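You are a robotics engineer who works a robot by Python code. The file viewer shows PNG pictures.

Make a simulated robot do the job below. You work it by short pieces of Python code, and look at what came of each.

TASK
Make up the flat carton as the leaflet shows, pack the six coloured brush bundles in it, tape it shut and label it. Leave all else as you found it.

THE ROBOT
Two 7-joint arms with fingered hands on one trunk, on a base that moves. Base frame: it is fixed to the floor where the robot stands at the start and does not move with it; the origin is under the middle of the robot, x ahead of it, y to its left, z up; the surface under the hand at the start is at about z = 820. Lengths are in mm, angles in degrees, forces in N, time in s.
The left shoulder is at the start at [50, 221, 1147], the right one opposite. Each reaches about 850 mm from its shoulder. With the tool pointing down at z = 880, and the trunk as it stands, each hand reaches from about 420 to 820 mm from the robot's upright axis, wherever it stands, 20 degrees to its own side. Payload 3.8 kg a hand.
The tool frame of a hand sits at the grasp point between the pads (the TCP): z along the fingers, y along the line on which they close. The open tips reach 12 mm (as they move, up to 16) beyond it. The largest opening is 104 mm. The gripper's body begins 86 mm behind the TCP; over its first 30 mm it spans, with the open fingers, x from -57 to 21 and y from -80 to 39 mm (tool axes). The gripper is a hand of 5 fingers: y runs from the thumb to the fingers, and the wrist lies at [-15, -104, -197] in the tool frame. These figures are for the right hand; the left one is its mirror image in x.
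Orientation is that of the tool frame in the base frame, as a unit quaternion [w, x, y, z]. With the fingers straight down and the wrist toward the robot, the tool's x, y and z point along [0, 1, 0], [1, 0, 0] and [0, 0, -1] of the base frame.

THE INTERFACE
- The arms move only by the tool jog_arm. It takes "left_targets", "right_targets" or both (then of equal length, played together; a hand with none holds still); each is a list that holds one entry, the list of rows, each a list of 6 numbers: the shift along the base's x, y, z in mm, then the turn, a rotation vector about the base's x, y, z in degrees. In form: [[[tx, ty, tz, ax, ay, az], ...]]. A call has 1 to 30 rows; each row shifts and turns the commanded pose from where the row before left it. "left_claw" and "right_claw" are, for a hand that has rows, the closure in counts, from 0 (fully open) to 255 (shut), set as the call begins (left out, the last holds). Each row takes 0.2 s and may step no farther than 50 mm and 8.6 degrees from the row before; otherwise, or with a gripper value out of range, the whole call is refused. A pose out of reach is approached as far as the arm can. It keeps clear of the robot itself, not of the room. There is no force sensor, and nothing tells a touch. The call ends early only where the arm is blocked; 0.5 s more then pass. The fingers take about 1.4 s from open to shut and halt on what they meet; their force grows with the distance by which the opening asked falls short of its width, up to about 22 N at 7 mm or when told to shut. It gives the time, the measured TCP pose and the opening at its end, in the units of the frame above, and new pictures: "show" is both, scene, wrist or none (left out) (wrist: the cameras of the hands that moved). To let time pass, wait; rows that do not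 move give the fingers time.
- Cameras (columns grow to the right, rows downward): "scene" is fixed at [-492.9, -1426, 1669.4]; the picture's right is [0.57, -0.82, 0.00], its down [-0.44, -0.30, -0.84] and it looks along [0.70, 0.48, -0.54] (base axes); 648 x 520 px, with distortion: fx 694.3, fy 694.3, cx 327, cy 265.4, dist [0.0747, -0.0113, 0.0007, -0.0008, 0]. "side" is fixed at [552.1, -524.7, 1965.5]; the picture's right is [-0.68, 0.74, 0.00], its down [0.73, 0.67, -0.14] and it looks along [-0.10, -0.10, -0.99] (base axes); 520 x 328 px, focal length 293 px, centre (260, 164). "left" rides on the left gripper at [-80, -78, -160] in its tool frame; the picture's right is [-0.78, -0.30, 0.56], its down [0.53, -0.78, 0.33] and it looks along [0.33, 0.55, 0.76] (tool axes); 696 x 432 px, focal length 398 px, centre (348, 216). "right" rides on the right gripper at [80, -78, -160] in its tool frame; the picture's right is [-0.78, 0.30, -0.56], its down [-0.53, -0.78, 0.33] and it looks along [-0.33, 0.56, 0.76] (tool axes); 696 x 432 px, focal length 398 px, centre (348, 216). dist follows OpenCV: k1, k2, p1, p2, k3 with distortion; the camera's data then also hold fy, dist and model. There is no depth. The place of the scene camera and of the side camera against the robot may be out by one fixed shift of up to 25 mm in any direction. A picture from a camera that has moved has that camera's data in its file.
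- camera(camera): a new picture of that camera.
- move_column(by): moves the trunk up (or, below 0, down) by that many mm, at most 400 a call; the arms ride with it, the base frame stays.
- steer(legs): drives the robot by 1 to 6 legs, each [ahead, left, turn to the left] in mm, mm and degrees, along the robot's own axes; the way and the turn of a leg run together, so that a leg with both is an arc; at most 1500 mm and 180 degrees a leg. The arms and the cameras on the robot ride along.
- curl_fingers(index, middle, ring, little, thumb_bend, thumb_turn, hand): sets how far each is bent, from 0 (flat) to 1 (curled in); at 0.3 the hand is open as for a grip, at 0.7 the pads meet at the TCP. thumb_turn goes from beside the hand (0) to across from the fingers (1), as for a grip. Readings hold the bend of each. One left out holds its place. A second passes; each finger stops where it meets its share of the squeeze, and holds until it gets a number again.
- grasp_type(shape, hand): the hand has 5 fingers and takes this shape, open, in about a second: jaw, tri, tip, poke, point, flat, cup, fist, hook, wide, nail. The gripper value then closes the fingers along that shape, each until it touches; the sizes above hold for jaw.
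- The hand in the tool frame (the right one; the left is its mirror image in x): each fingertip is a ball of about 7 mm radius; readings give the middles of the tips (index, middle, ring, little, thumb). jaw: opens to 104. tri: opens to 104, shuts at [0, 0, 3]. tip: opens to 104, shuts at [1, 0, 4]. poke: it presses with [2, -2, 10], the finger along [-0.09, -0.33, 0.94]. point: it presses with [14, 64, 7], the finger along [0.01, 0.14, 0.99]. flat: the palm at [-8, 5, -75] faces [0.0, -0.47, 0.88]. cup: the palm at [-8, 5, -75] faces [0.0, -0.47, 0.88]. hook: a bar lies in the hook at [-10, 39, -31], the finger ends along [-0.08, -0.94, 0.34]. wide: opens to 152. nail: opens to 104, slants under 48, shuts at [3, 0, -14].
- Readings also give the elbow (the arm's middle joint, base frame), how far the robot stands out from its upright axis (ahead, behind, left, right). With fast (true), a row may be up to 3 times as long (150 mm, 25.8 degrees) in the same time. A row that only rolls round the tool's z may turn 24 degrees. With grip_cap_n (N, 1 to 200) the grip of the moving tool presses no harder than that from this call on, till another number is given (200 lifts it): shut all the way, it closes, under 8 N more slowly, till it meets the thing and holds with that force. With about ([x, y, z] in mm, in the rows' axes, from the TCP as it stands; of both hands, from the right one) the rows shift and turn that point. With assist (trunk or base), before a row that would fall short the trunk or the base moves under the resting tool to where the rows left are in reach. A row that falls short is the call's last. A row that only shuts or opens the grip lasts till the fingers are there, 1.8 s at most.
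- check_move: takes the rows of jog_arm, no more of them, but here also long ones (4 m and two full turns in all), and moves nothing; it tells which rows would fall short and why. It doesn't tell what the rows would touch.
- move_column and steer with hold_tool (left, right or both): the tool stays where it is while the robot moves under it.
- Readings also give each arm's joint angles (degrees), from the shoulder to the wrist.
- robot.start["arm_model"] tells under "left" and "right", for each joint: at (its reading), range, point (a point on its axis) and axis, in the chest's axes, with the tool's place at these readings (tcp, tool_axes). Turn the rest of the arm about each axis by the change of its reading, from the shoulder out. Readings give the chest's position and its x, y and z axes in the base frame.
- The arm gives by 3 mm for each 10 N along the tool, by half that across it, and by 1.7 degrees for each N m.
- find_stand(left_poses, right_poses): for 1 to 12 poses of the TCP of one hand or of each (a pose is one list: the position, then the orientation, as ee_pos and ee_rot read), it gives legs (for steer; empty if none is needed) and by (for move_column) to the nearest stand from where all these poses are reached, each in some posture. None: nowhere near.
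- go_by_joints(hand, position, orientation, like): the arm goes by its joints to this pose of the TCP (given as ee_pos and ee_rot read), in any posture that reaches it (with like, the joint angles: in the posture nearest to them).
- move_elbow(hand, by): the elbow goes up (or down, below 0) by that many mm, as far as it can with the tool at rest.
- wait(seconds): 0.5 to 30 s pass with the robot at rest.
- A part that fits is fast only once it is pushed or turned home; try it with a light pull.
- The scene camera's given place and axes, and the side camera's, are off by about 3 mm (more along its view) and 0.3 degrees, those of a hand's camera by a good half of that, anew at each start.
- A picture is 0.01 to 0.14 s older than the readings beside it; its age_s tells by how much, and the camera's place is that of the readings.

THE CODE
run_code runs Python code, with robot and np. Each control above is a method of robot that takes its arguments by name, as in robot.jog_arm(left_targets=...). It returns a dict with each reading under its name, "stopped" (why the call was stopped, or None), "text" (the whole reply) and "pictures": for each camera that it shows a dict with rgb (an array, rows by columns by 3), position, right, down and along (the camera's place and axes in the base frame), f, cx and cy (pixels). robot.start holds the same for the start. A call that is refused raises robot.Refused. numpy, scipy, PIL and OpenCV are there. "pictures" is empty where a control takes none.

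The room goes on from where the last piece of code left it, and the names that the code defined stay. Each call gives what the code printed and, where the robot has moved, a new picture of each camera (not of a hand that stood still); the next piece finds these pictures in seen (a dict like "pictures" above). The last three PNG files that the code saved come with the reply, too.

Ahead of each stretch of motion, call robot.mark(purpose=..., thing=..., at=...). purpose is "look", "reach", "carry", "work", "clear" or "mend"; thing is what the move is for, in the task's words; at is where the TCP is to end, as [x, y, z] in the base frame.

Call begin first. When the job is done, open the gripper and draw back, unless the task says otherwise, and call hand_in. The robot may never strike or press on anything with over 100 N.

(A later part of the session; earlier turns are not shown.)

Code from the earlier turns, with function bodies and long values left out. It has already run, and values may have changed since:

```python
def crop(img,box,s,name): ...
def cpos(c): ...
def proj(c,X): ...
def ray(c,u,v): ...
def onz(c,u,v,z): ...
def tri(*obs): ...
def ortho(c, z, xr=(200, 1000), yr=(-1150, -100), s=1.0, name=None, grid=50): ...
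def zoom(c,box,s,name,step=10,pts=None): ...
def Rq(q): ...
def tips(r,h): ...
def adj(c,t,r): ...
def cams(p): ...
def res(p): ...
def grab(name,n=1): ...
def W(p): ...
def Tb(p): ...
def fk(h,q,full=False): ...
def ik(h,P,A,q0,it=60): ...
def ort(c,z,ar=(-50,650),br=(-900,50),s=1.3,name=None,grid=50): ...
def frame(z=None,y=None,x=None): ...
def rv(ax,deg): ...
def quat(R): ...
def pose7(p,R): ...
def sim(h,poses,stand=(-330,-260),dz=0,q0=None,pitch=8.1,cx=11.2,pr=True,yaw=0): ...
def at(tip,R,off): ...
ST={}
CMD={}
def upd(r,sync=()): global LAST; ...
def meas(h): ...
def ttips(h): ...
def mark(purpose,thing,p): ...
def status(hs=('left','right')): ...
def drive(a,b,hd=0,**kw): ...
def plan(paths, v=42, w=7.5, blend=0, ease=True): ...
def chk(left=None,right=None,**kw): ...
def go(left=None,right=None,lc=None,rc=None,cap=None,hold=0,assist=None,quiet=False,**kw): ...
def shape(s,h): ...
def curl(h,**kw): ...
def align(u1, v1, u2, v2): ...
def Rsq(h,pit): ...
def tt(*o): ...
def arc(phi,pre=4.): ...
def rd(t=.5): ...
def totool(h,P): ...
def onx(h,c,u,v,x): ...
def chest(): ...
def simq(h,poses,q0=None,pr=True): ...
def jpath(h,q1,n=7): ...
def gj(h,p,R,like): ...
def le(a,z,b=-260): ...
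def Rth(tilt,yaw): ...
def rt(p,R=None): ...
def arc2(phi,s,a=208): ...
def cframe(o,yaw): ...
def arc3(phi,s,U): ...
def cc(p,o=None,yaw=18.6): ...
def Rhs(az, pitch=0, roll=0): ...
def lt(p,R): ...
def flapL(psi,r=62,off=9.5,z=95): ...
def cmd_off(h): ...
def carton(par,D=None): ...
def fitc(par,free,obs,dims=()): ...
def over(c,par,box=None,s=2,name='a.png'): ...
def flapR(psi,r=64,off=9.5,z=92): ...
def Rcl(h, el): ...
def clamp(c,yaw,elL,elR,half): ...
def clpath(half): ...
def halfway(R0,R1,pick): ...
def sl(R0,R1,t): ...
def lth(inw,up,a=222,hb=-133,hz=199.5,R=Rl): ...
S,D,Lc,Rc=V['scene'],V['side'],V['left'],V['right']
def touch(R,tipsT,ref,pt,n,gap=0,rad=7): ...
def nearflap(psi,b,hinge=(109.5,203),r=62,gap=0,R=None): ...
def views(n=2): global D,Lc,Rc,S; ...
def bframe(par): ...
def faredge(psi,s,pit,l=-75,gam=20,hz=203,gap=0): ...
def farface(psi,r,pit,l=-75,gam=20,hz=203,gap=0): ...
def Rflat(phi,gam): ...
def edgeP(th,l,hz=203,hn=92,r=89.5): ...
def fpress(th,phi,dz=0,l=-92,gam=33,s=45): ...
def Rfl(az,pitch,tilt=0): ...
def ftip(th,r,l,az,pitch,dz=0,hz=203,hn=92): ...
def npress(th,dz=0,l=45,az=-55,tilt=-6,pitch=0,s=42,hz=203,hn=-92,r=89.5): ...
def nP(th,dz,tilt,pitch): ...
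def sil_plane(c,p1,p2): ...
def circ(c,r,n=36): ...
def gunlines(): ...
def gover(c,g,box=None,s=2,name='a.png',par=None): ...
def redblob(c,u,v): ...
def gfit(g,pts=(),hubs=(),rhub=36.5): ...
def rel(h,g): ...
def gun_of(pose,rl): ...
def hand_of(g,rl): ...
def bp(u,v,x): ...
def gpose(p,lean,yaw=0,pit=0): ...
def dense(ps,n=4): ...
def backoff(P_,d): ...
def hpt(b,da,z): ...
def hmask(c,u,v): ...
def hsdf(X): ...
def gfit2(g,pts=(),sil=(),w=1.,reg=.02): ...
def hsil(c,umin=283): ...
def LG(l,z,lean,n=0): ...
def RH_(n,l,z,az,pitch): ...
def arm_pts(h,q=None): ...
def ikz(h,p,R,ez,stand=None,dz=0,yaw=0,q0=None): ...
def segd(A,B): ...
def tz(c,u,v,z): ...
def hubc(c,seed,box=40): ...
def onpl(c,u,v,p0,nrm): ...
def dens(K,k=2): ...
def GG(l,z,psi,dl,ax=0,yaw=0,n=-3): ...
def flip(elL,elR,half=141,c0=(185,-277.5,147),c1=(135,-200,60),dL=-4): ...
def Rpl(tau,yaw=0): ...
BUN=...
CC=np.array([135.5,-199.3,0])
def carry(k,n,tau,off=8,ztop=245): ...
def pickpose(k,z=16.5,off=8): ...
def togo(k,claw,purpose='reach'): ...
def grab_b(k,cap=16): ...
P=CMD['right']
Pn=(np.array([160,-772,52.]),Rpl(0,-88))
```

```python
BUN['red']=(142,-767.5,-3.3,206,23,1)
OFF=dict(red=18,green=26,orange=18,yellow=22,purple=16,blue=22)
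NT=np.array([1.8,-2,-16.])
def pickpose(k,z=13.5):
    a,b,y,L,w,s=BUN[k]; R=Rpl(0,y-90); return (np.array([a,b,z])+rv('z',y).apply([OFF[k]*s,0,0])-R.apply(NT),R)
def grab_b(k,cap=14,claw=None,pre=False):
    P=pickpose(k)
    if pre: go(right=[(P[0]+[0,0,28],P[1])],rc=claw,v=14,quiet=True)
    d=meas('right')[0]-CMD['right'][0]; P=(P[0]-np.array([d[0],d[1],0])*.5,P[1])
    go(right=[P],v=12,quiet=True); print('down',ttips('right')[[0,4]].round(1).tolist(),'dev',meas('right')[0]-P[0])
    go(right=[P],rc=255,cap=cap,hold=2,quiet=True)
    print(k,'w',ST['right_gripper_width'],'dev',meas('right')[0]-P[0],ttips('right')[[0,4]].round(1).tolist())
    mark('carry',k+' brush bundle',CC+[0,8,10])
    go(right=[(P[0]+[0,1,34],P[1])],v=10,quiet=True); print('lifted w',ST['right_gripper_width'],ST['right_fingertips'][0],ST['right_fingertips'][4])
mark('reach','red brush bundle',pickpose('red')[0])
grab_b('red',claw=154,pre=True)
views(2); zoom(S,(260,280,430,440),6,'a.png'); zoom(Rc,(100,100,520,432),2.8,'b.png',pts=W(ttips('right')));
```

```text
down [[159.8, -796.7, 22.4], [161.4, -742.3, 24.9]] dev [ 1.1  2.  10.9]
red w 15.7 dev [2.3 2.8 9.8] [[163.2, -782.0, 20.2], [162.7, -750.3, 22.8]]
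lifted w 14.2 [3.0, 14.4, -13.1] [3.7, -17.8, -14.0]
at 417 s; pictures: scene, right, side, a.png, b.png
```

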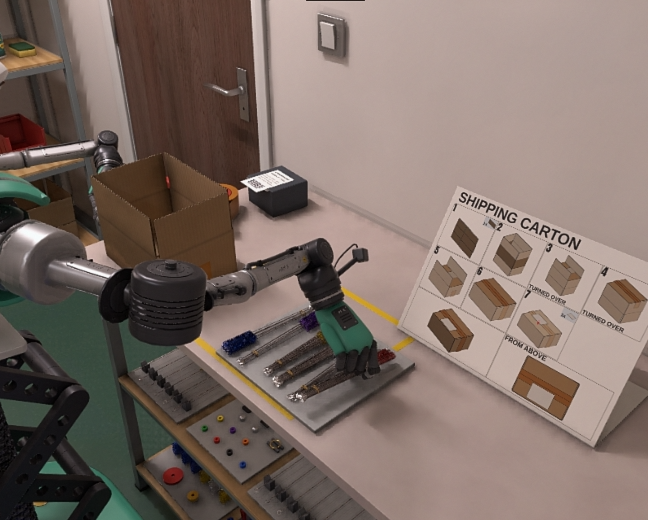

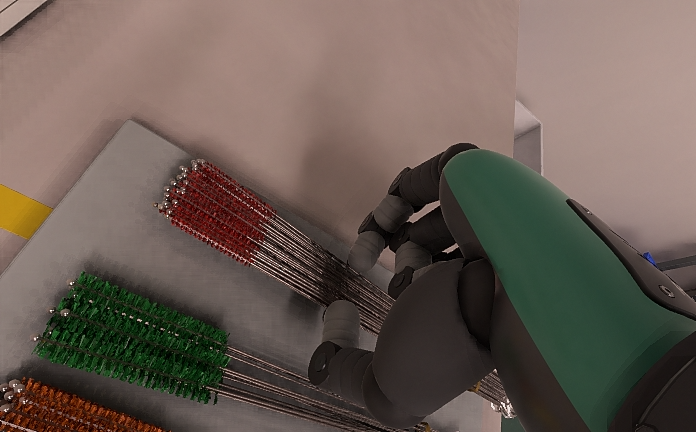

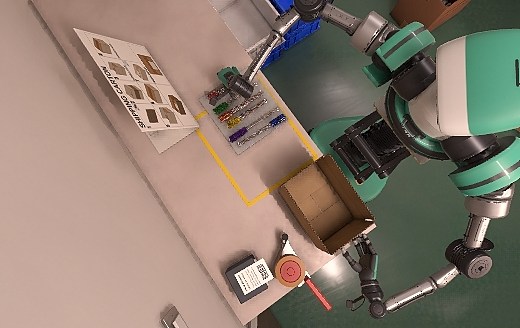

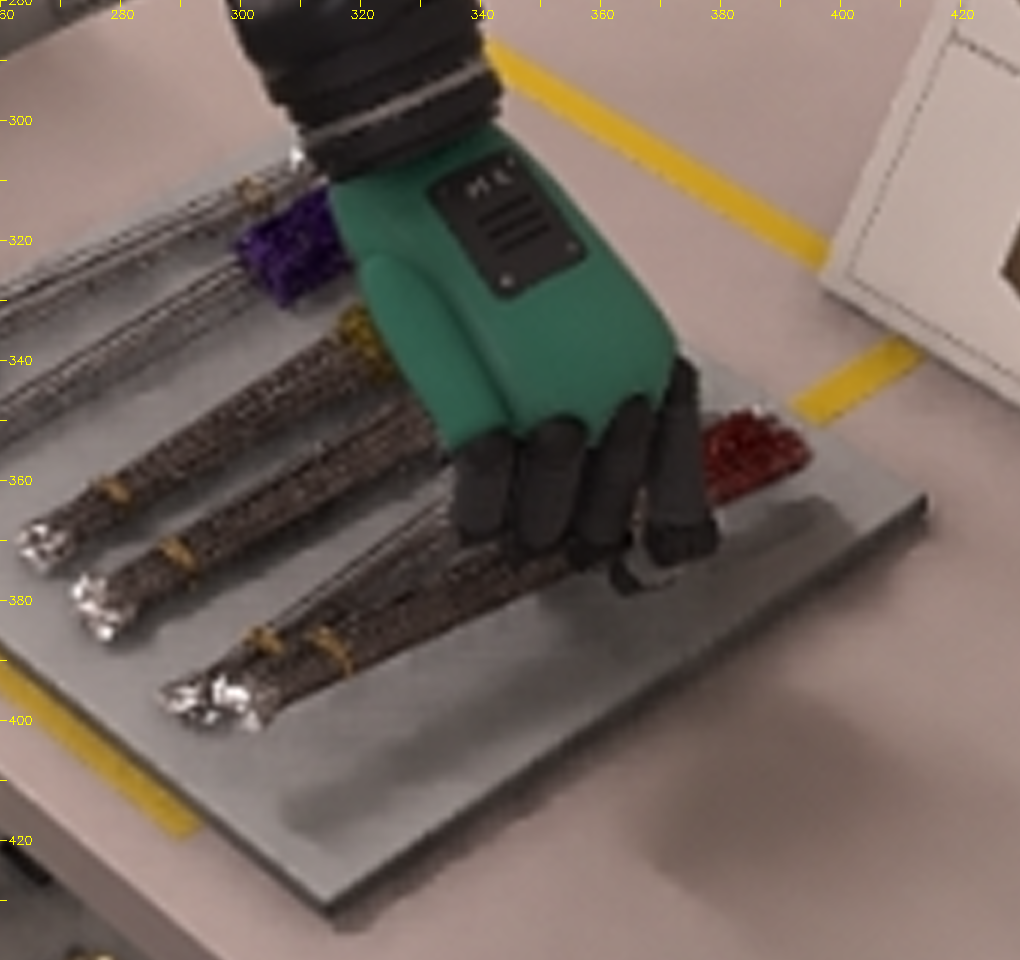

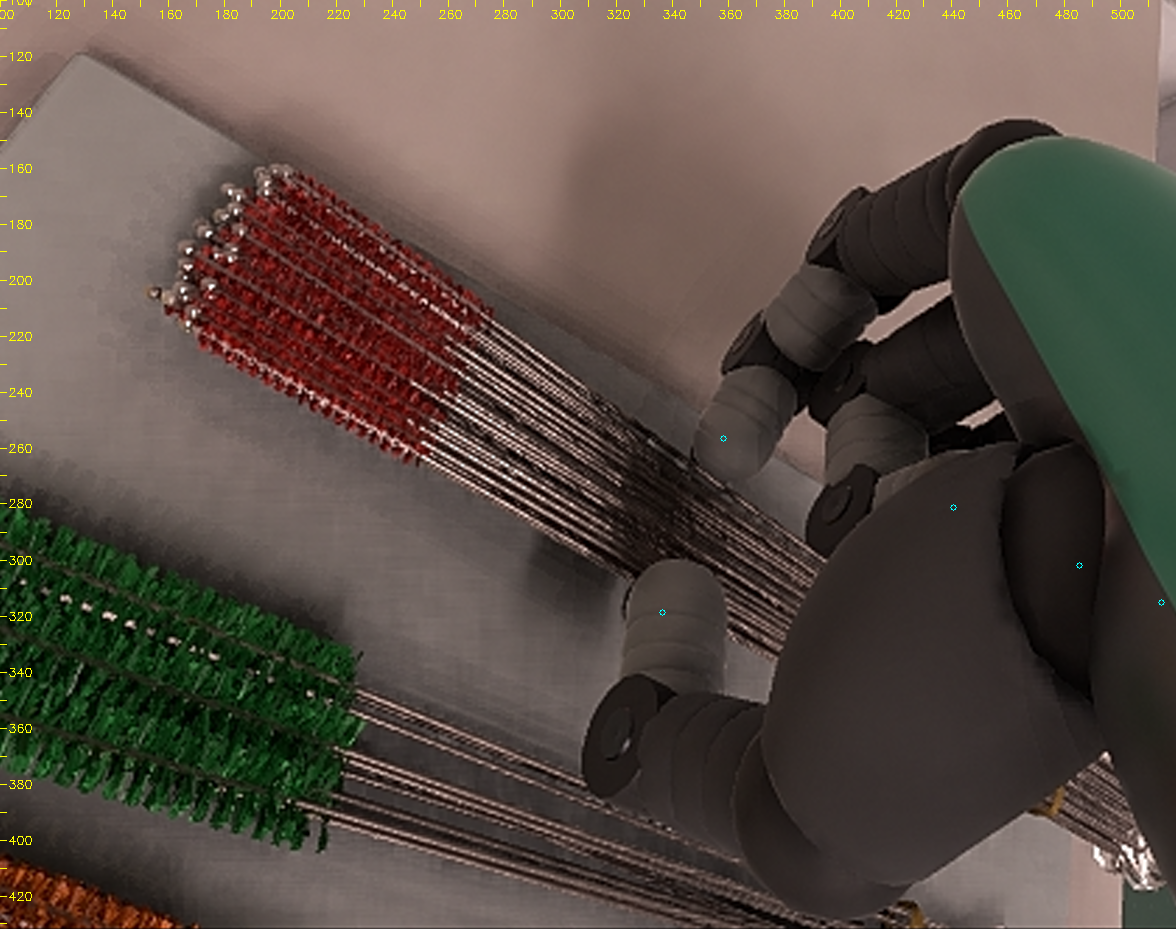

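```python
def carry(k,n,tau,l,ztop=236):
    p,R=CMD['right']; Re=Rpl(tau); e=CC+[n,l,ztop]-Re.apply([1.8,-2,-9])
    b1=min(max(p[1]+.5*(-440-p[1]),p[1]+25),-500)
    return [(np.array([p[0]-3,b1,170]),Rpl(tau*.3,-76)),(np.array([.5*(p[0]+e[0]),-400,245]),Rpl(tau*.7,-36)),(e,Re)]
path=carry('red',31,4,12)
mark('carry','red brush bundle',CC+[31,12,12])
go(right=path,blend=1)
views(2); zoom(Rc,(0,0,696,432),1.6,'a.png'); zoom(D,(270,120,400,270),7,'b.png')
print(tz(Rc,130,208,7),tz(Rc,343,337,7))
```

```text
right p [ 167.3 -186.8  224.1] dev [-0.5  2.3 -2.8] [-0.1  0.1  0. ] w 13.8 q [114  18 -89 101  73 -89  83] elb [   6. -525.  406.]
[217.4 -72.2   7. ] [ 209.6 -317.2    7. ]
at 421 s; pictures: scene, right, side, a.png, b.png
```

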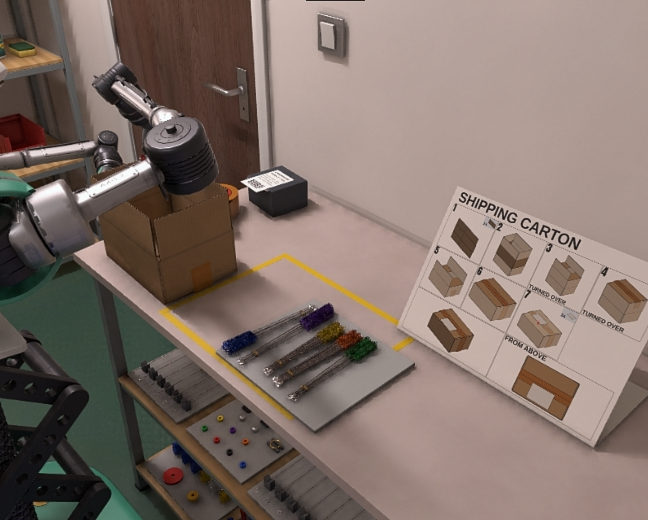

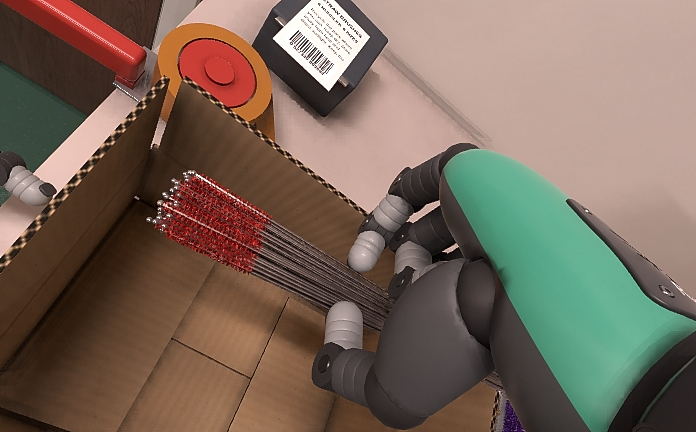

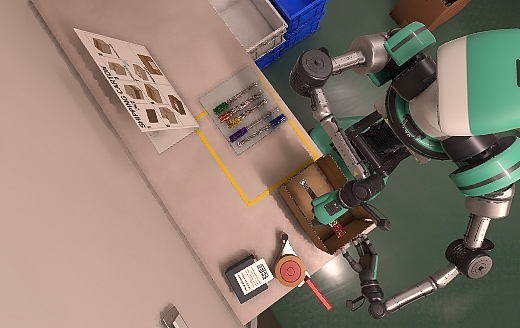

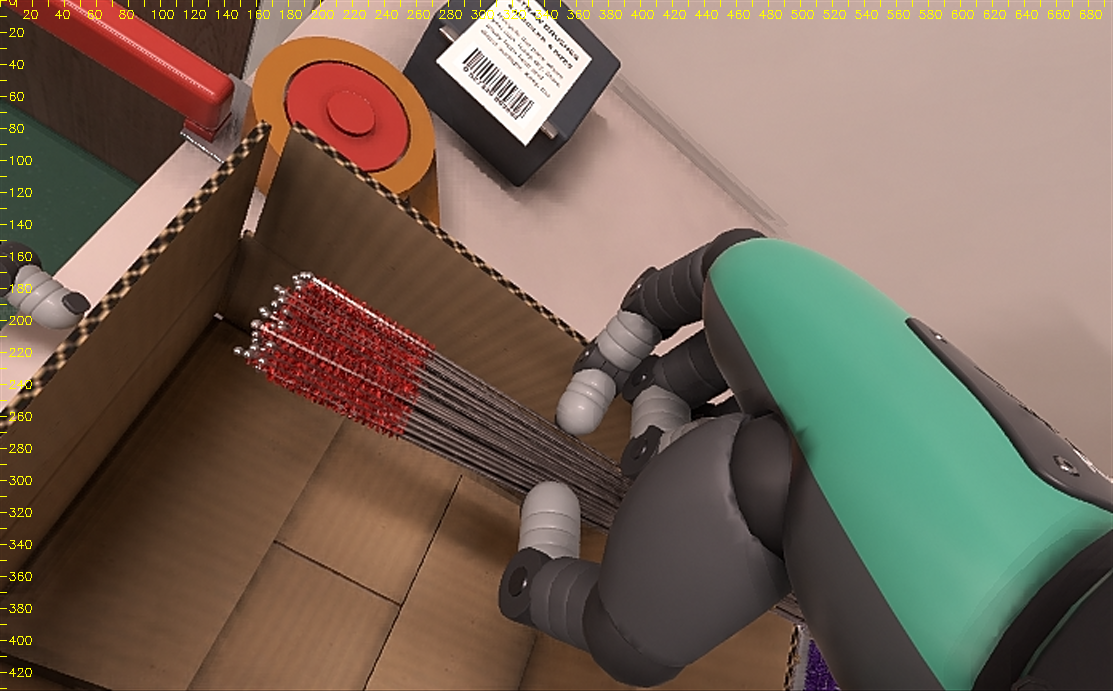

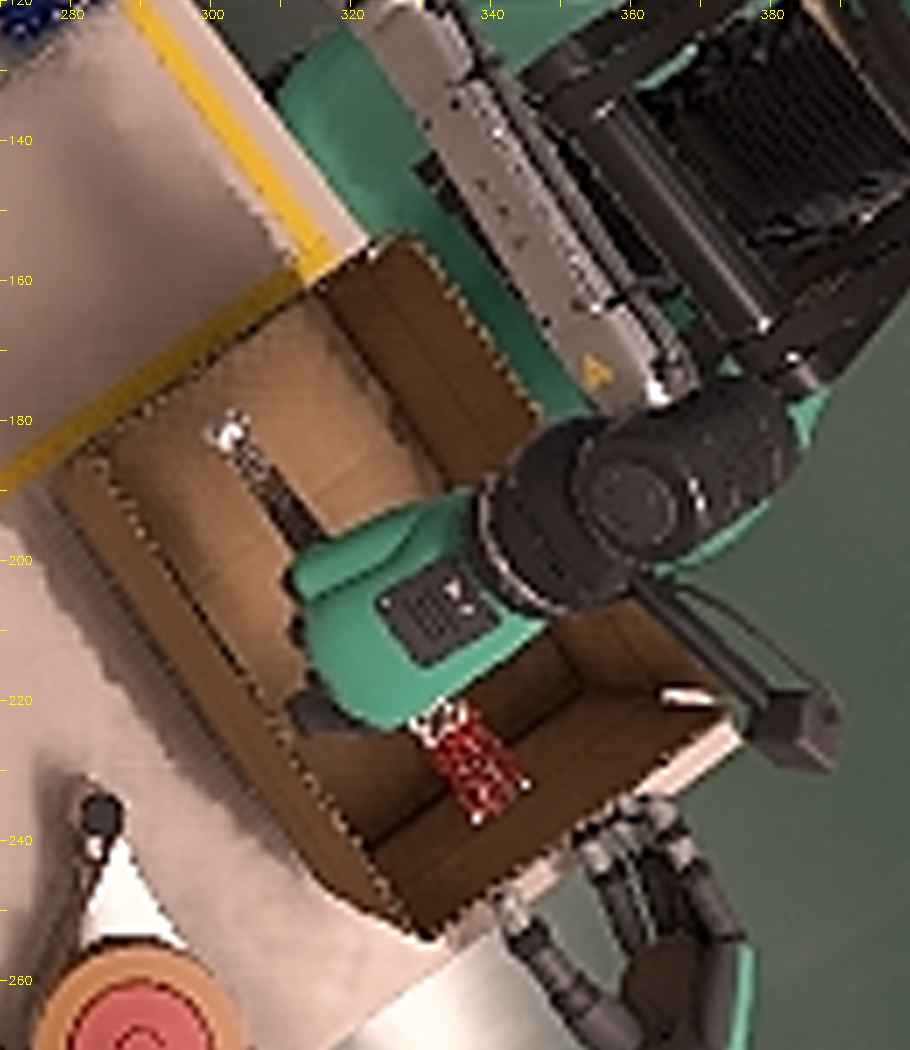

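```python
print('knuckle',tz(D,311,222.5,250),'wrist near',tz(D,384,183,440),'cam',tz(D,389,227,390),tz(D,385,230,390))
print('ends',tz(D,301,180,235),tz(D,342,235,225))
pc,Rc_=chest(); P_,A_,pts,axs=fk('right',np.array(ST['right_joint angles']),True); print((Rc_.apply(pts)+pc).round(),Rc_.apply(axs).round(2))
for uv in[(166,77),(182,78),(0,262),(365,213)]: print(tz(Rc,*uv,205))
```

```text
knuckle [ 222.2 -187.3  250. ] wrist near [  44.  -189.1  440. ] cam [ 83.1 -86.  390. ] [ 95.9 -86.  390. ]
ends [ 169.1 -307.2  235. ] [164.2 -99.2 225. ]
[[-266. -393.  328.]
 [-266. -462.  328.]
 [-186. -489.  350.]
 [  10. -524.  406.]
 [  51. -424.  419.]
 [  77. -203.  429.]
 [ 107. -203.  383.]] [[ 0.  -1.   0. ]
 [ 0.3  0.  -1. ]
 [ 0.9 -0.3  0.3]
 [-0.3 -0.   1. ]
 [ 0.1  1.   0.1]
 [ 0.8 -0.1  0.5]
 [ 0.6 -0.  -0.8]]
[221.7 -67.2 205. ]
[226.8 -72.7 205. ]
[116.5 -67.6 205. ]
[ 224.2 -193.9  205. ]
at 421 s; pictures: none, as the robot has not moved
```

```python
def place(k,n,tau,l,z,claw=178):
    R=Rpl(tau); P=lambda z_: (CC+[n,l,z_]-R.apply([1.8,-2,-9]),R)
    mark('carry',k+' brush bundle',P(z)[0])
    go(right=[P(190),P(z)],blend=.6,v=36)
    mark('clear',k+' brush bundle',P(240)[0])
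    go(right=[P(z)],rc=claw,quiet=True); print('open',ST['right_gripper_width'])
place('red',23,14,12,25)
views(2); zoom(Rc,(0,0,696,432),1.6,'a.png'); zoom(D,(270,120,400,270),7,'b.png')
```

```text
right p [ 157.  -189.5   14. ] dev [-1.3 -0.4 -1.8] [ 0.2 -0.   0.2] w 11.9 q [  95   16 -103   96   62  -74   86] elb [  25. -514.  310.]
open 31.8
at 424 s; pictures: scene, right, side, a.png, b.png
```

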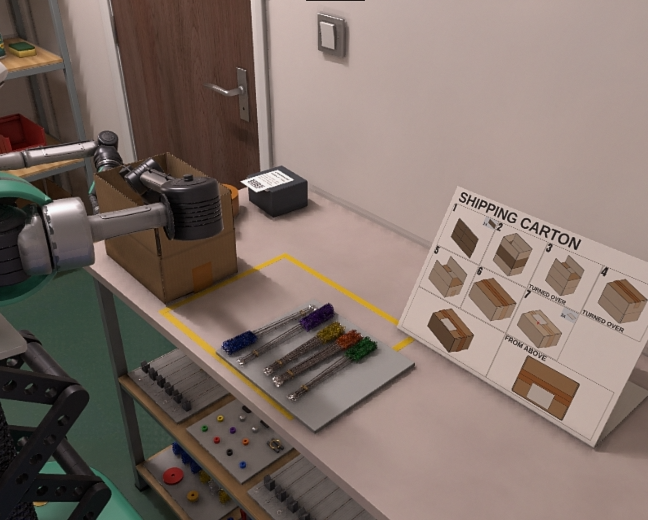

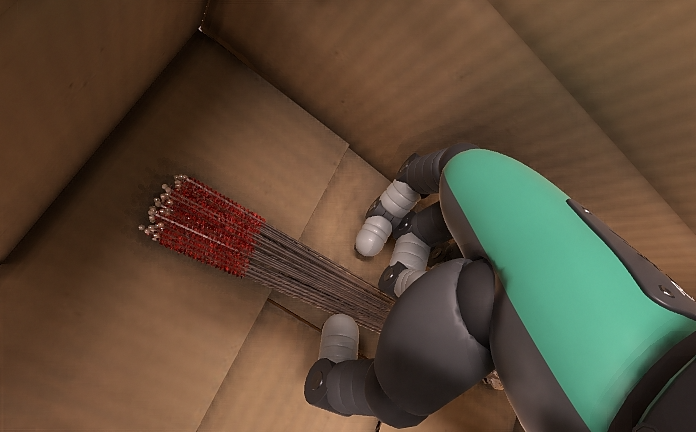

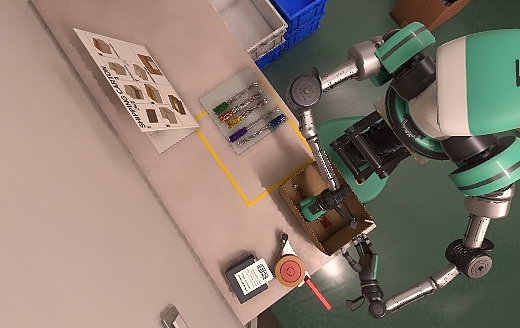

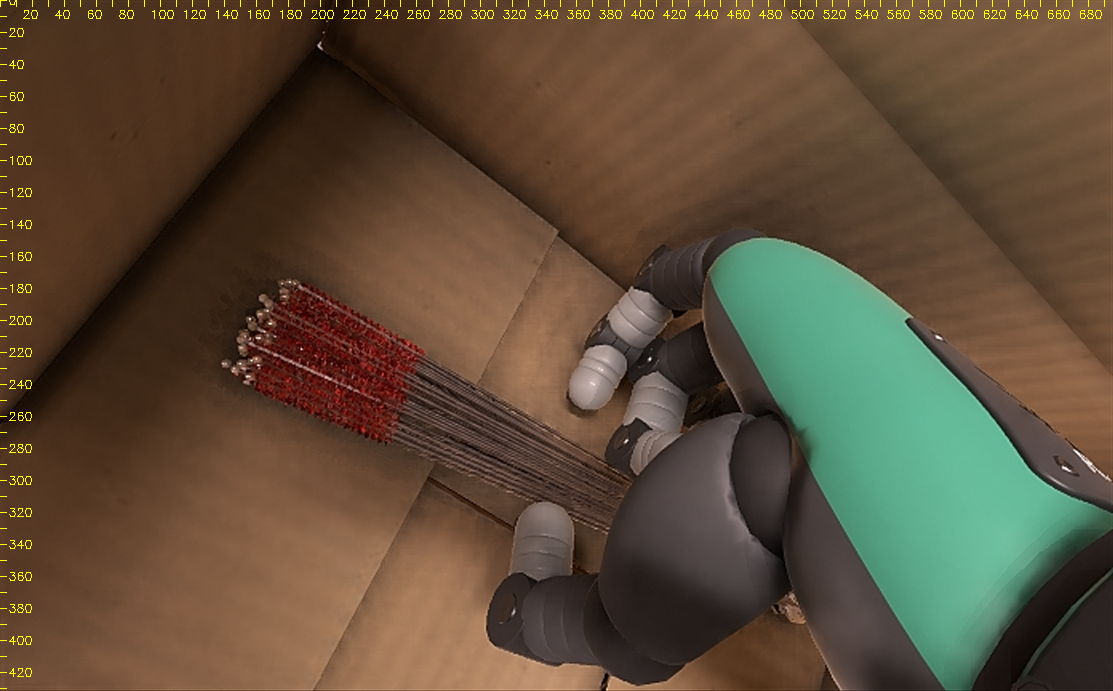

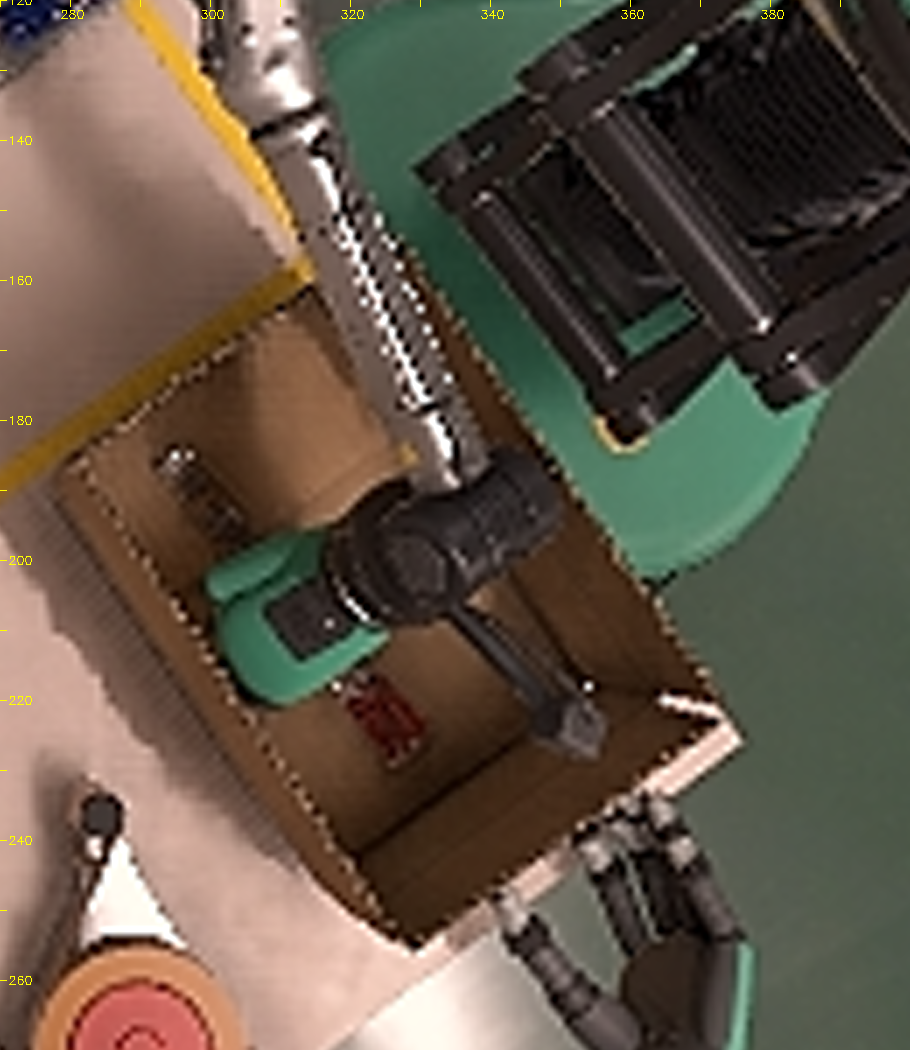

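```python
CC=np.array([142.5,-199.8,0])
_pp=pickpose
def pickpose(k,z=17.): return _pp(k,z)
def togo(k,claw,da=0):
    P=pickpose(k); p,R=CMD['right']; mark('reach',k+' brush bundle',P[0])
    path=[(np.array([p[0]+da,p[1],p[2]+50]),R),(np.array([p[0]+da,p[1]-5,240]),R),(np.array([.5*(p[0]+P[0][0]),-375,246]),Rpl(6,-32)),(np.array([P[0][0],P[0][1]+(-385-P[0][1])*.2,125]),Rpl(0,-82)),(P[0]+[0,0,30],P[1])]
    rows,_=plan({'right':path},blend=.9); 
    go(right=path,blend=.9,rc=claw,quiet=True)
togo('green',166,-3)
grab_b('green')
views(2); zoom(S,(240,270,430,440),5.5,'a.png'); zoom(Rc,(100,100,520,432),2.8,'b.png',pts=W(ttips('right')))
def carton_top(uvs): cs=np.array([tz(D,*uv,205) for uv in uvs]); print(cs.round(1),cs.mean(0)); return cs
zoom(D,(270,140,390,270),8,'c.png');
```

```text
down [[178.9, -751.6, 22.0], [175.5, -701.9, 24.8]] dev [-0.6 -0.8  7.6]
green w 13.0 dev [0.  0.5 5.9] [[178.9, -738.2, 19.9], [177.1, -709.8, 23.9]]
lifted w 12.0 [2.6, 13.0, -13.0] [2.6, -16.1, -14.7]
at 434 s; pictures: scene, right, side, a.png, b.png, c.png
```

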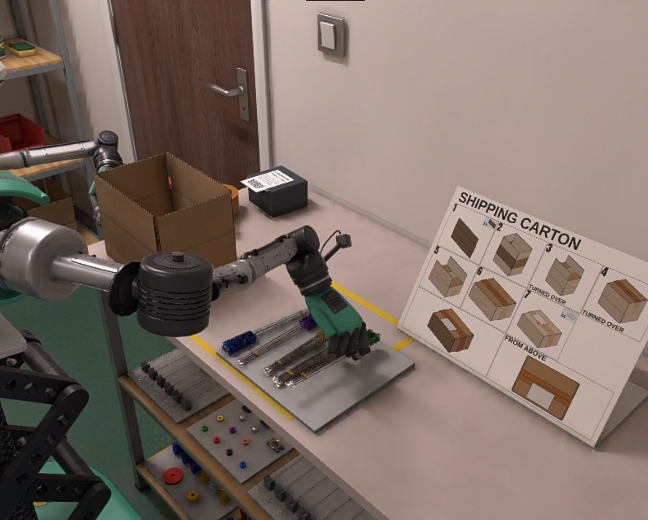

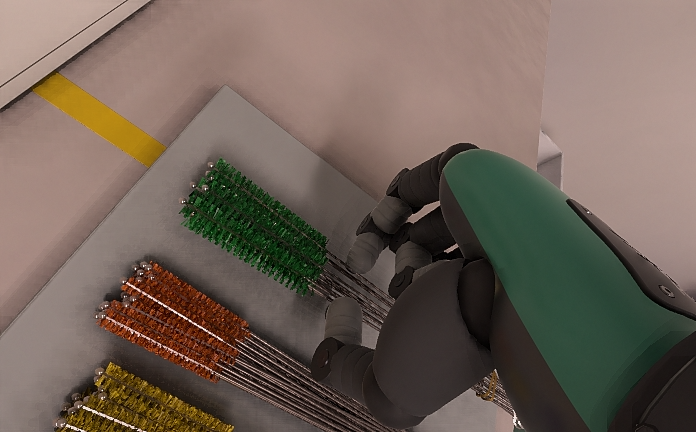

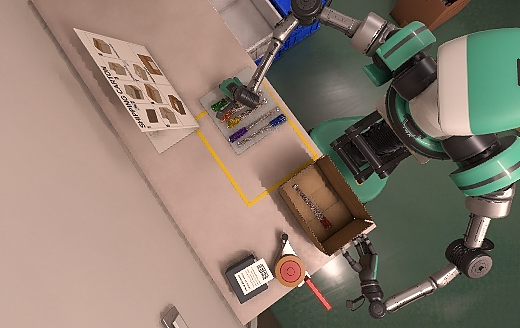

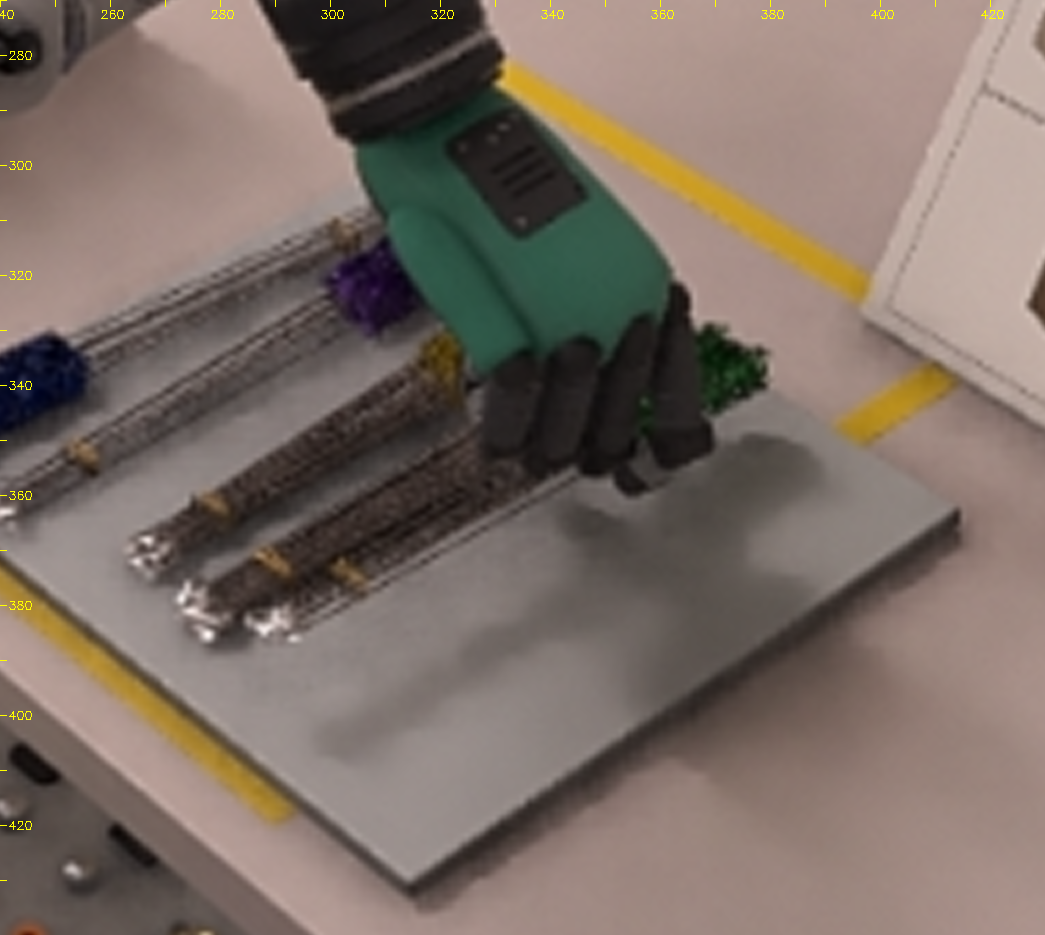

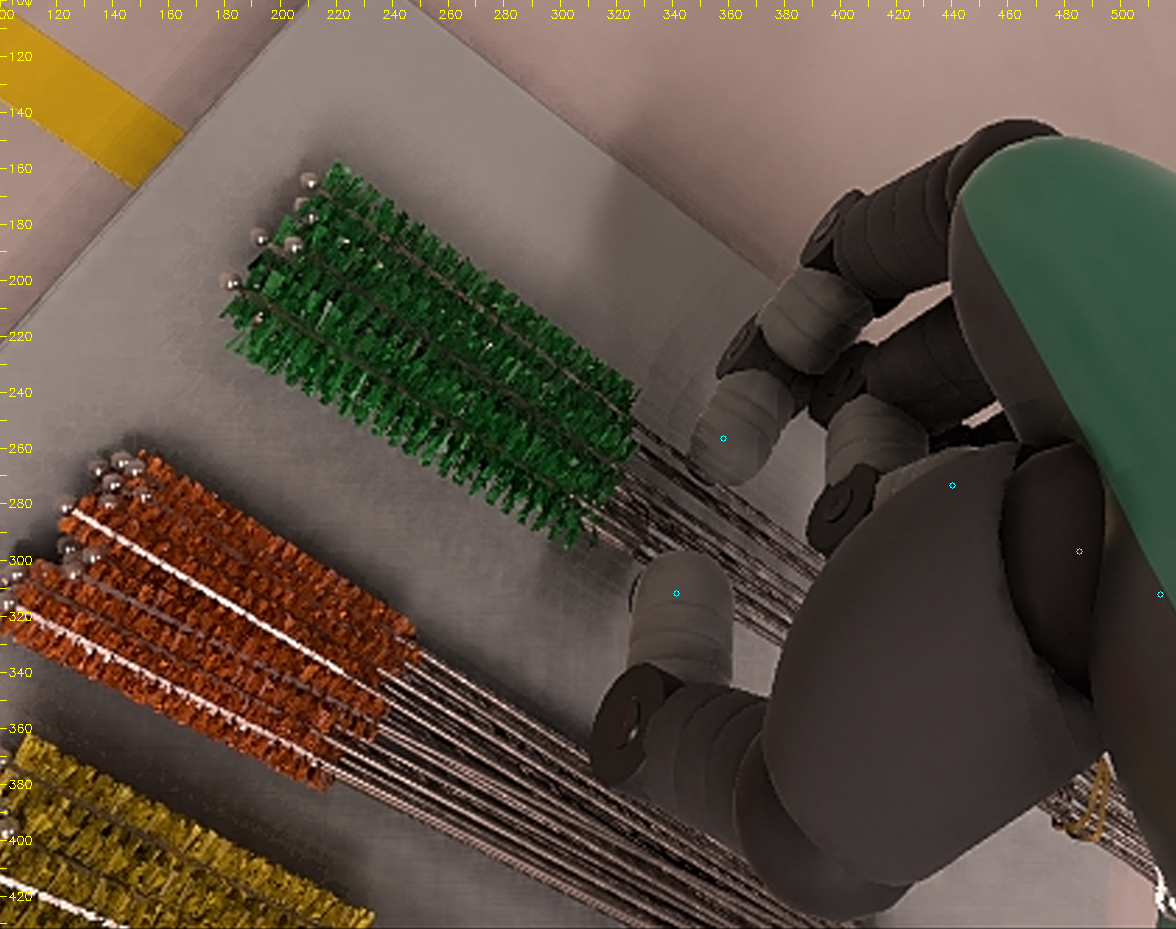

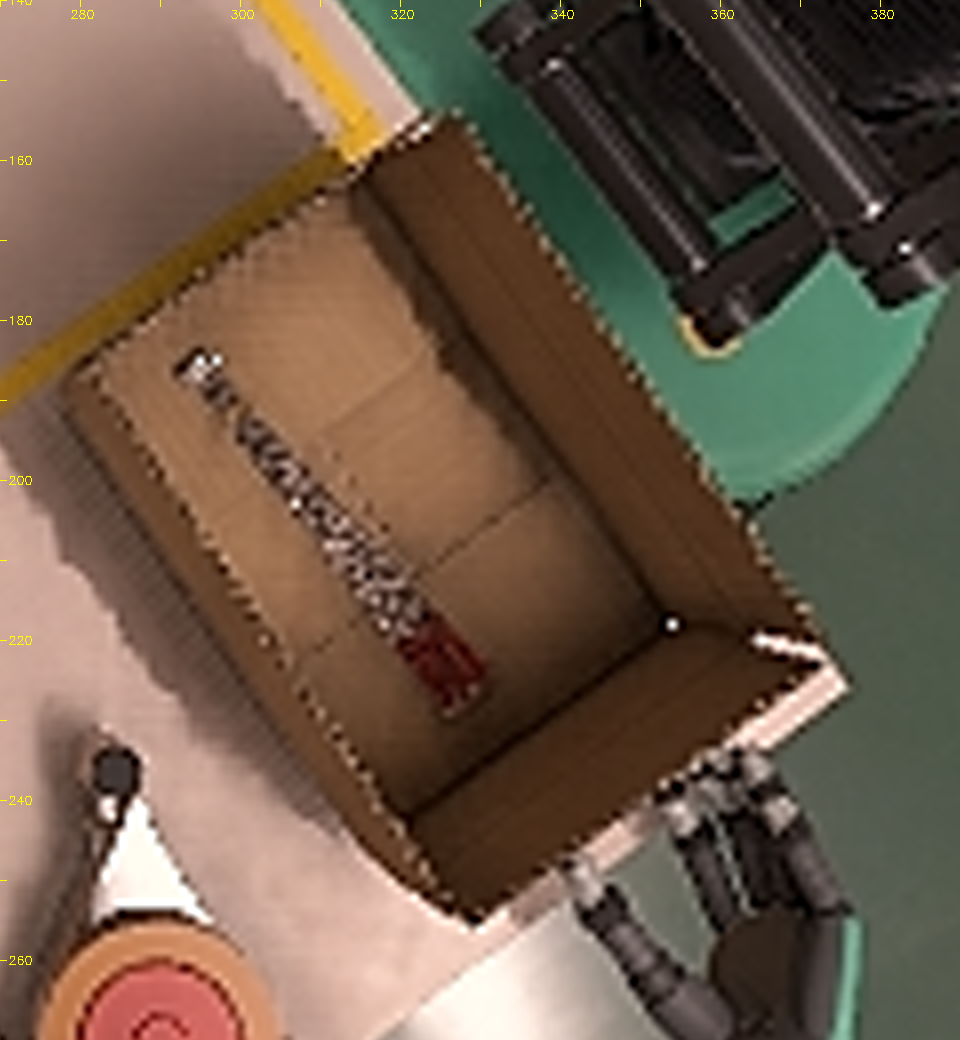

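```python
CC=np.array([142,-199.5,0])
def pack(k,n,tau,l,z,claw=180):
    w0=ST['right_gripper_width']; assert w0>5.5,w0
    mark('carry',k+' brush bundle',CC+[n,l,z-9])
    go(right=carry(k,n,tau,l),blend=1,quiet=True); print('over carton w',ST['right_gripper_width'])
    assert ST['right_gripper_width']>.5*w0
    global Rtop; Rtop=grab('right',1)
    place(k,n,tau,l,z,claw)
pack('green',-16,20,20,29)
Rin=grab('right',1)
togo('orange',158)
grab_b('orange')
views(2); zoom(Rin,(0,0,696,432),1.4,'a.png'); zoom(Rc,(100,100,520,432),2.8,'b.png',pts=W(ttips('right'))); zoom(D,(190,50,390,270),5,'c.png');
```

```text
over carton w 12.0
right p [ 125.3 -183.1   19.1] dev [ 0.5 -1.8 -0.8] [ 0.4  0.  -0.2] w 12.0 q [  96   16 -102   98   69  -76   87] elb [  23. -512.  309.]
open 36.5
down [[171.9, -710.0, 24.1], [170.3, -656.5, 28.4]] dev [ 0.9  2.8 10.6]
orange w 4.8 dev [0.1 2.9 6. ] [[173.7, -691.0, 20.8], [171.4, -674.8, 25.6]]
lifted w 0.2 [5.2, 4.5, -14.5] [1.8, -7.0, -15.3]
at 451 s; pictures: scene, right, side, a.png, b.png, c.png
```

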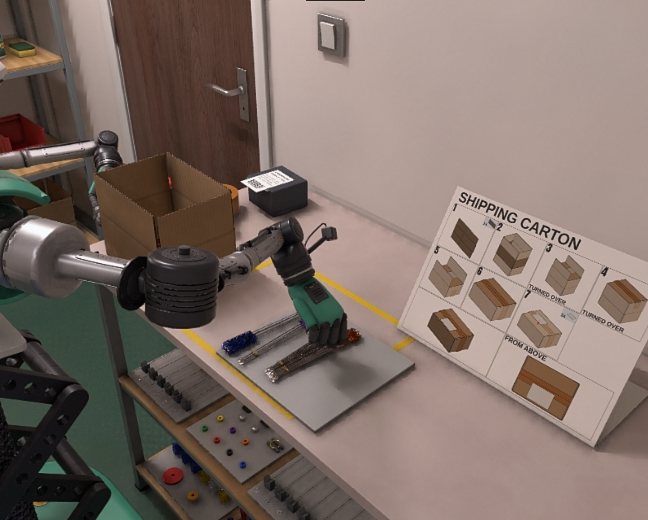

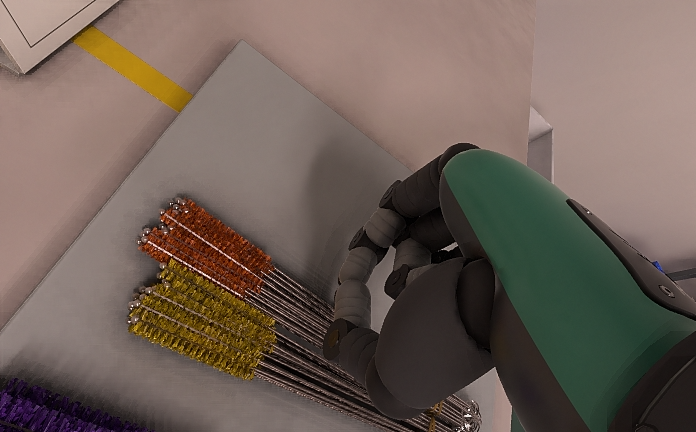

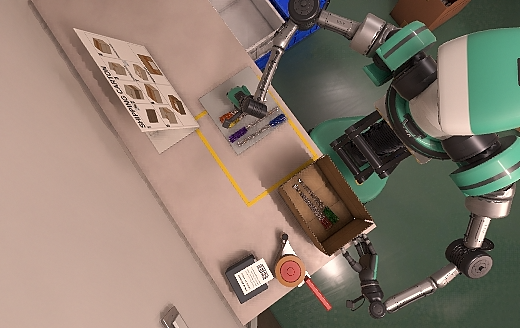

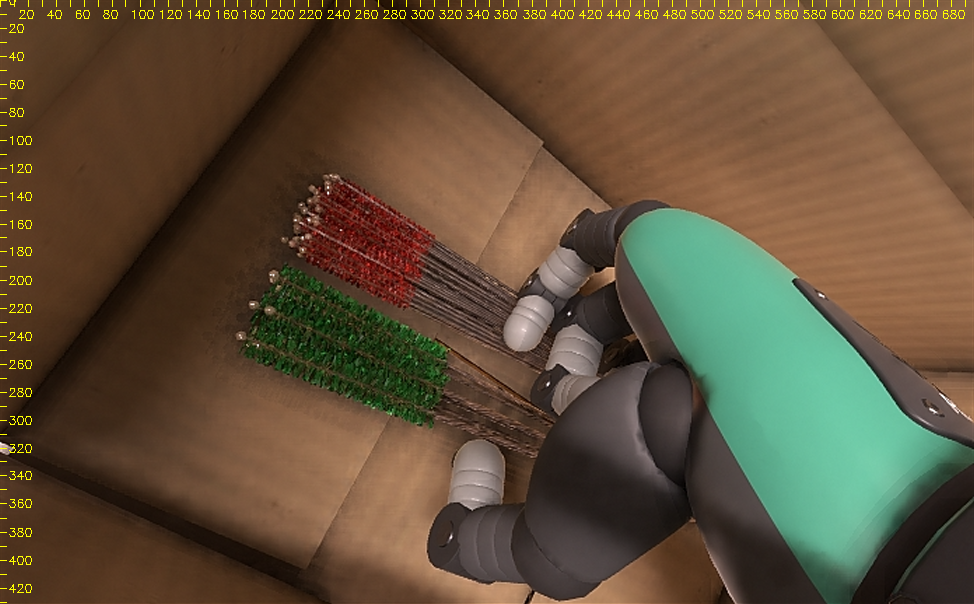

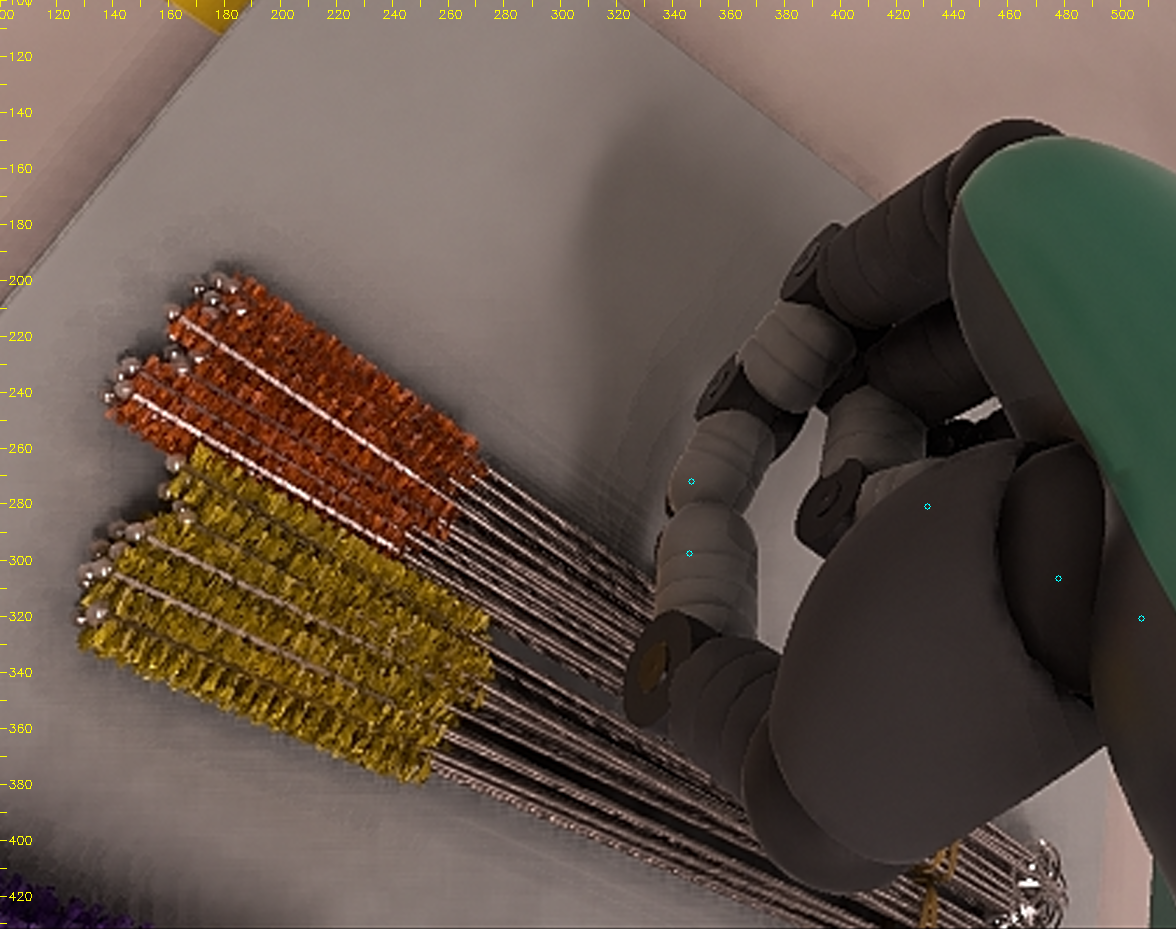

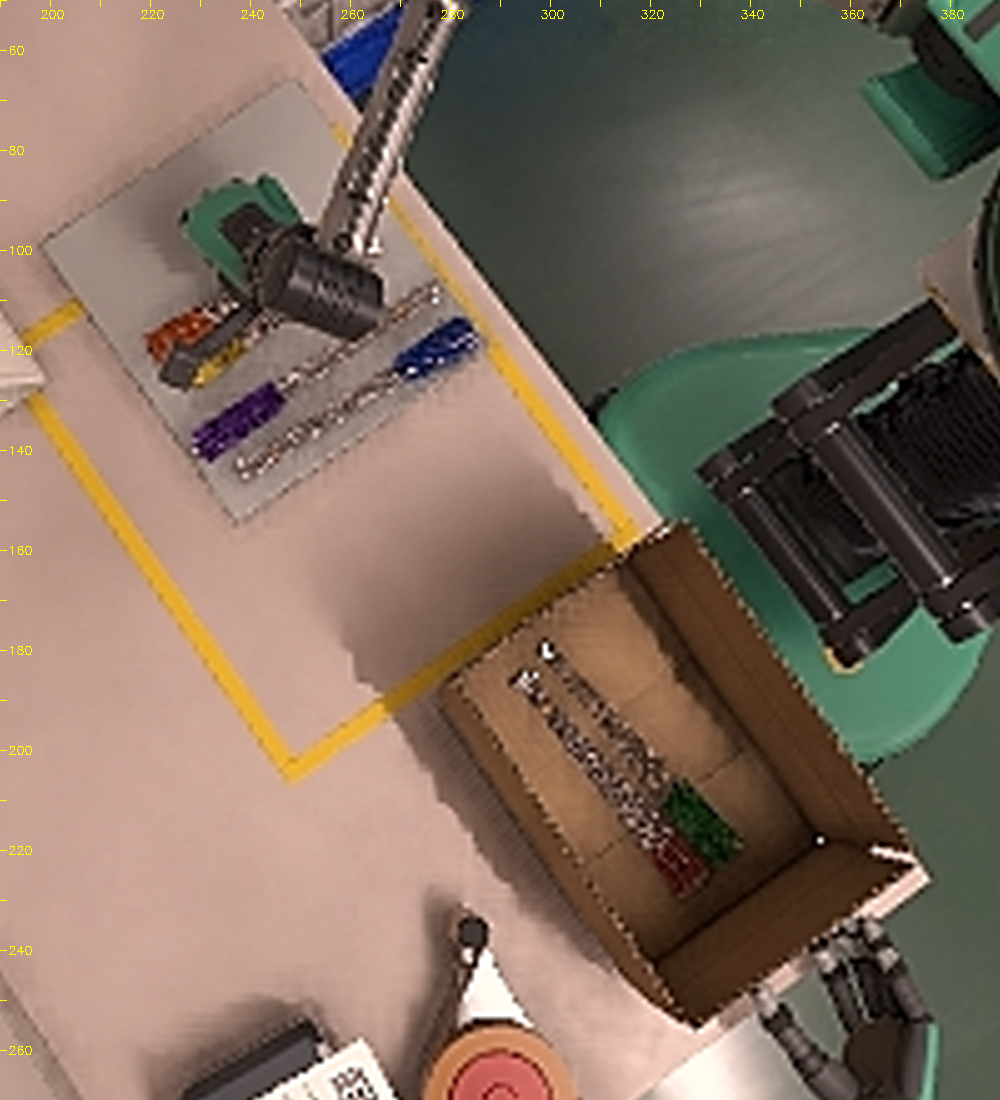

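```python
views(4)
ort(Rc,17,(0,310),(-780,-540),3.4,'a.png',grid=50); ort(S,17,(0,310),(-780,-540),3.4,'b.png',grid=50); zoom(S,(250,290,390,400),8,'c.png',pts=W(ttips('right'))); status(['right'])
```

```text
right p [ 170.6 -684.5   32.3] dev [ 1.3  0.  -2.7] [-0.1 -0.2  0.4] w 0.2 q [  98   68 -107   99   57  -95  125] elb [-128. -721.  323.]
at 451 s; pictures: a.png, b.png, c.png
```

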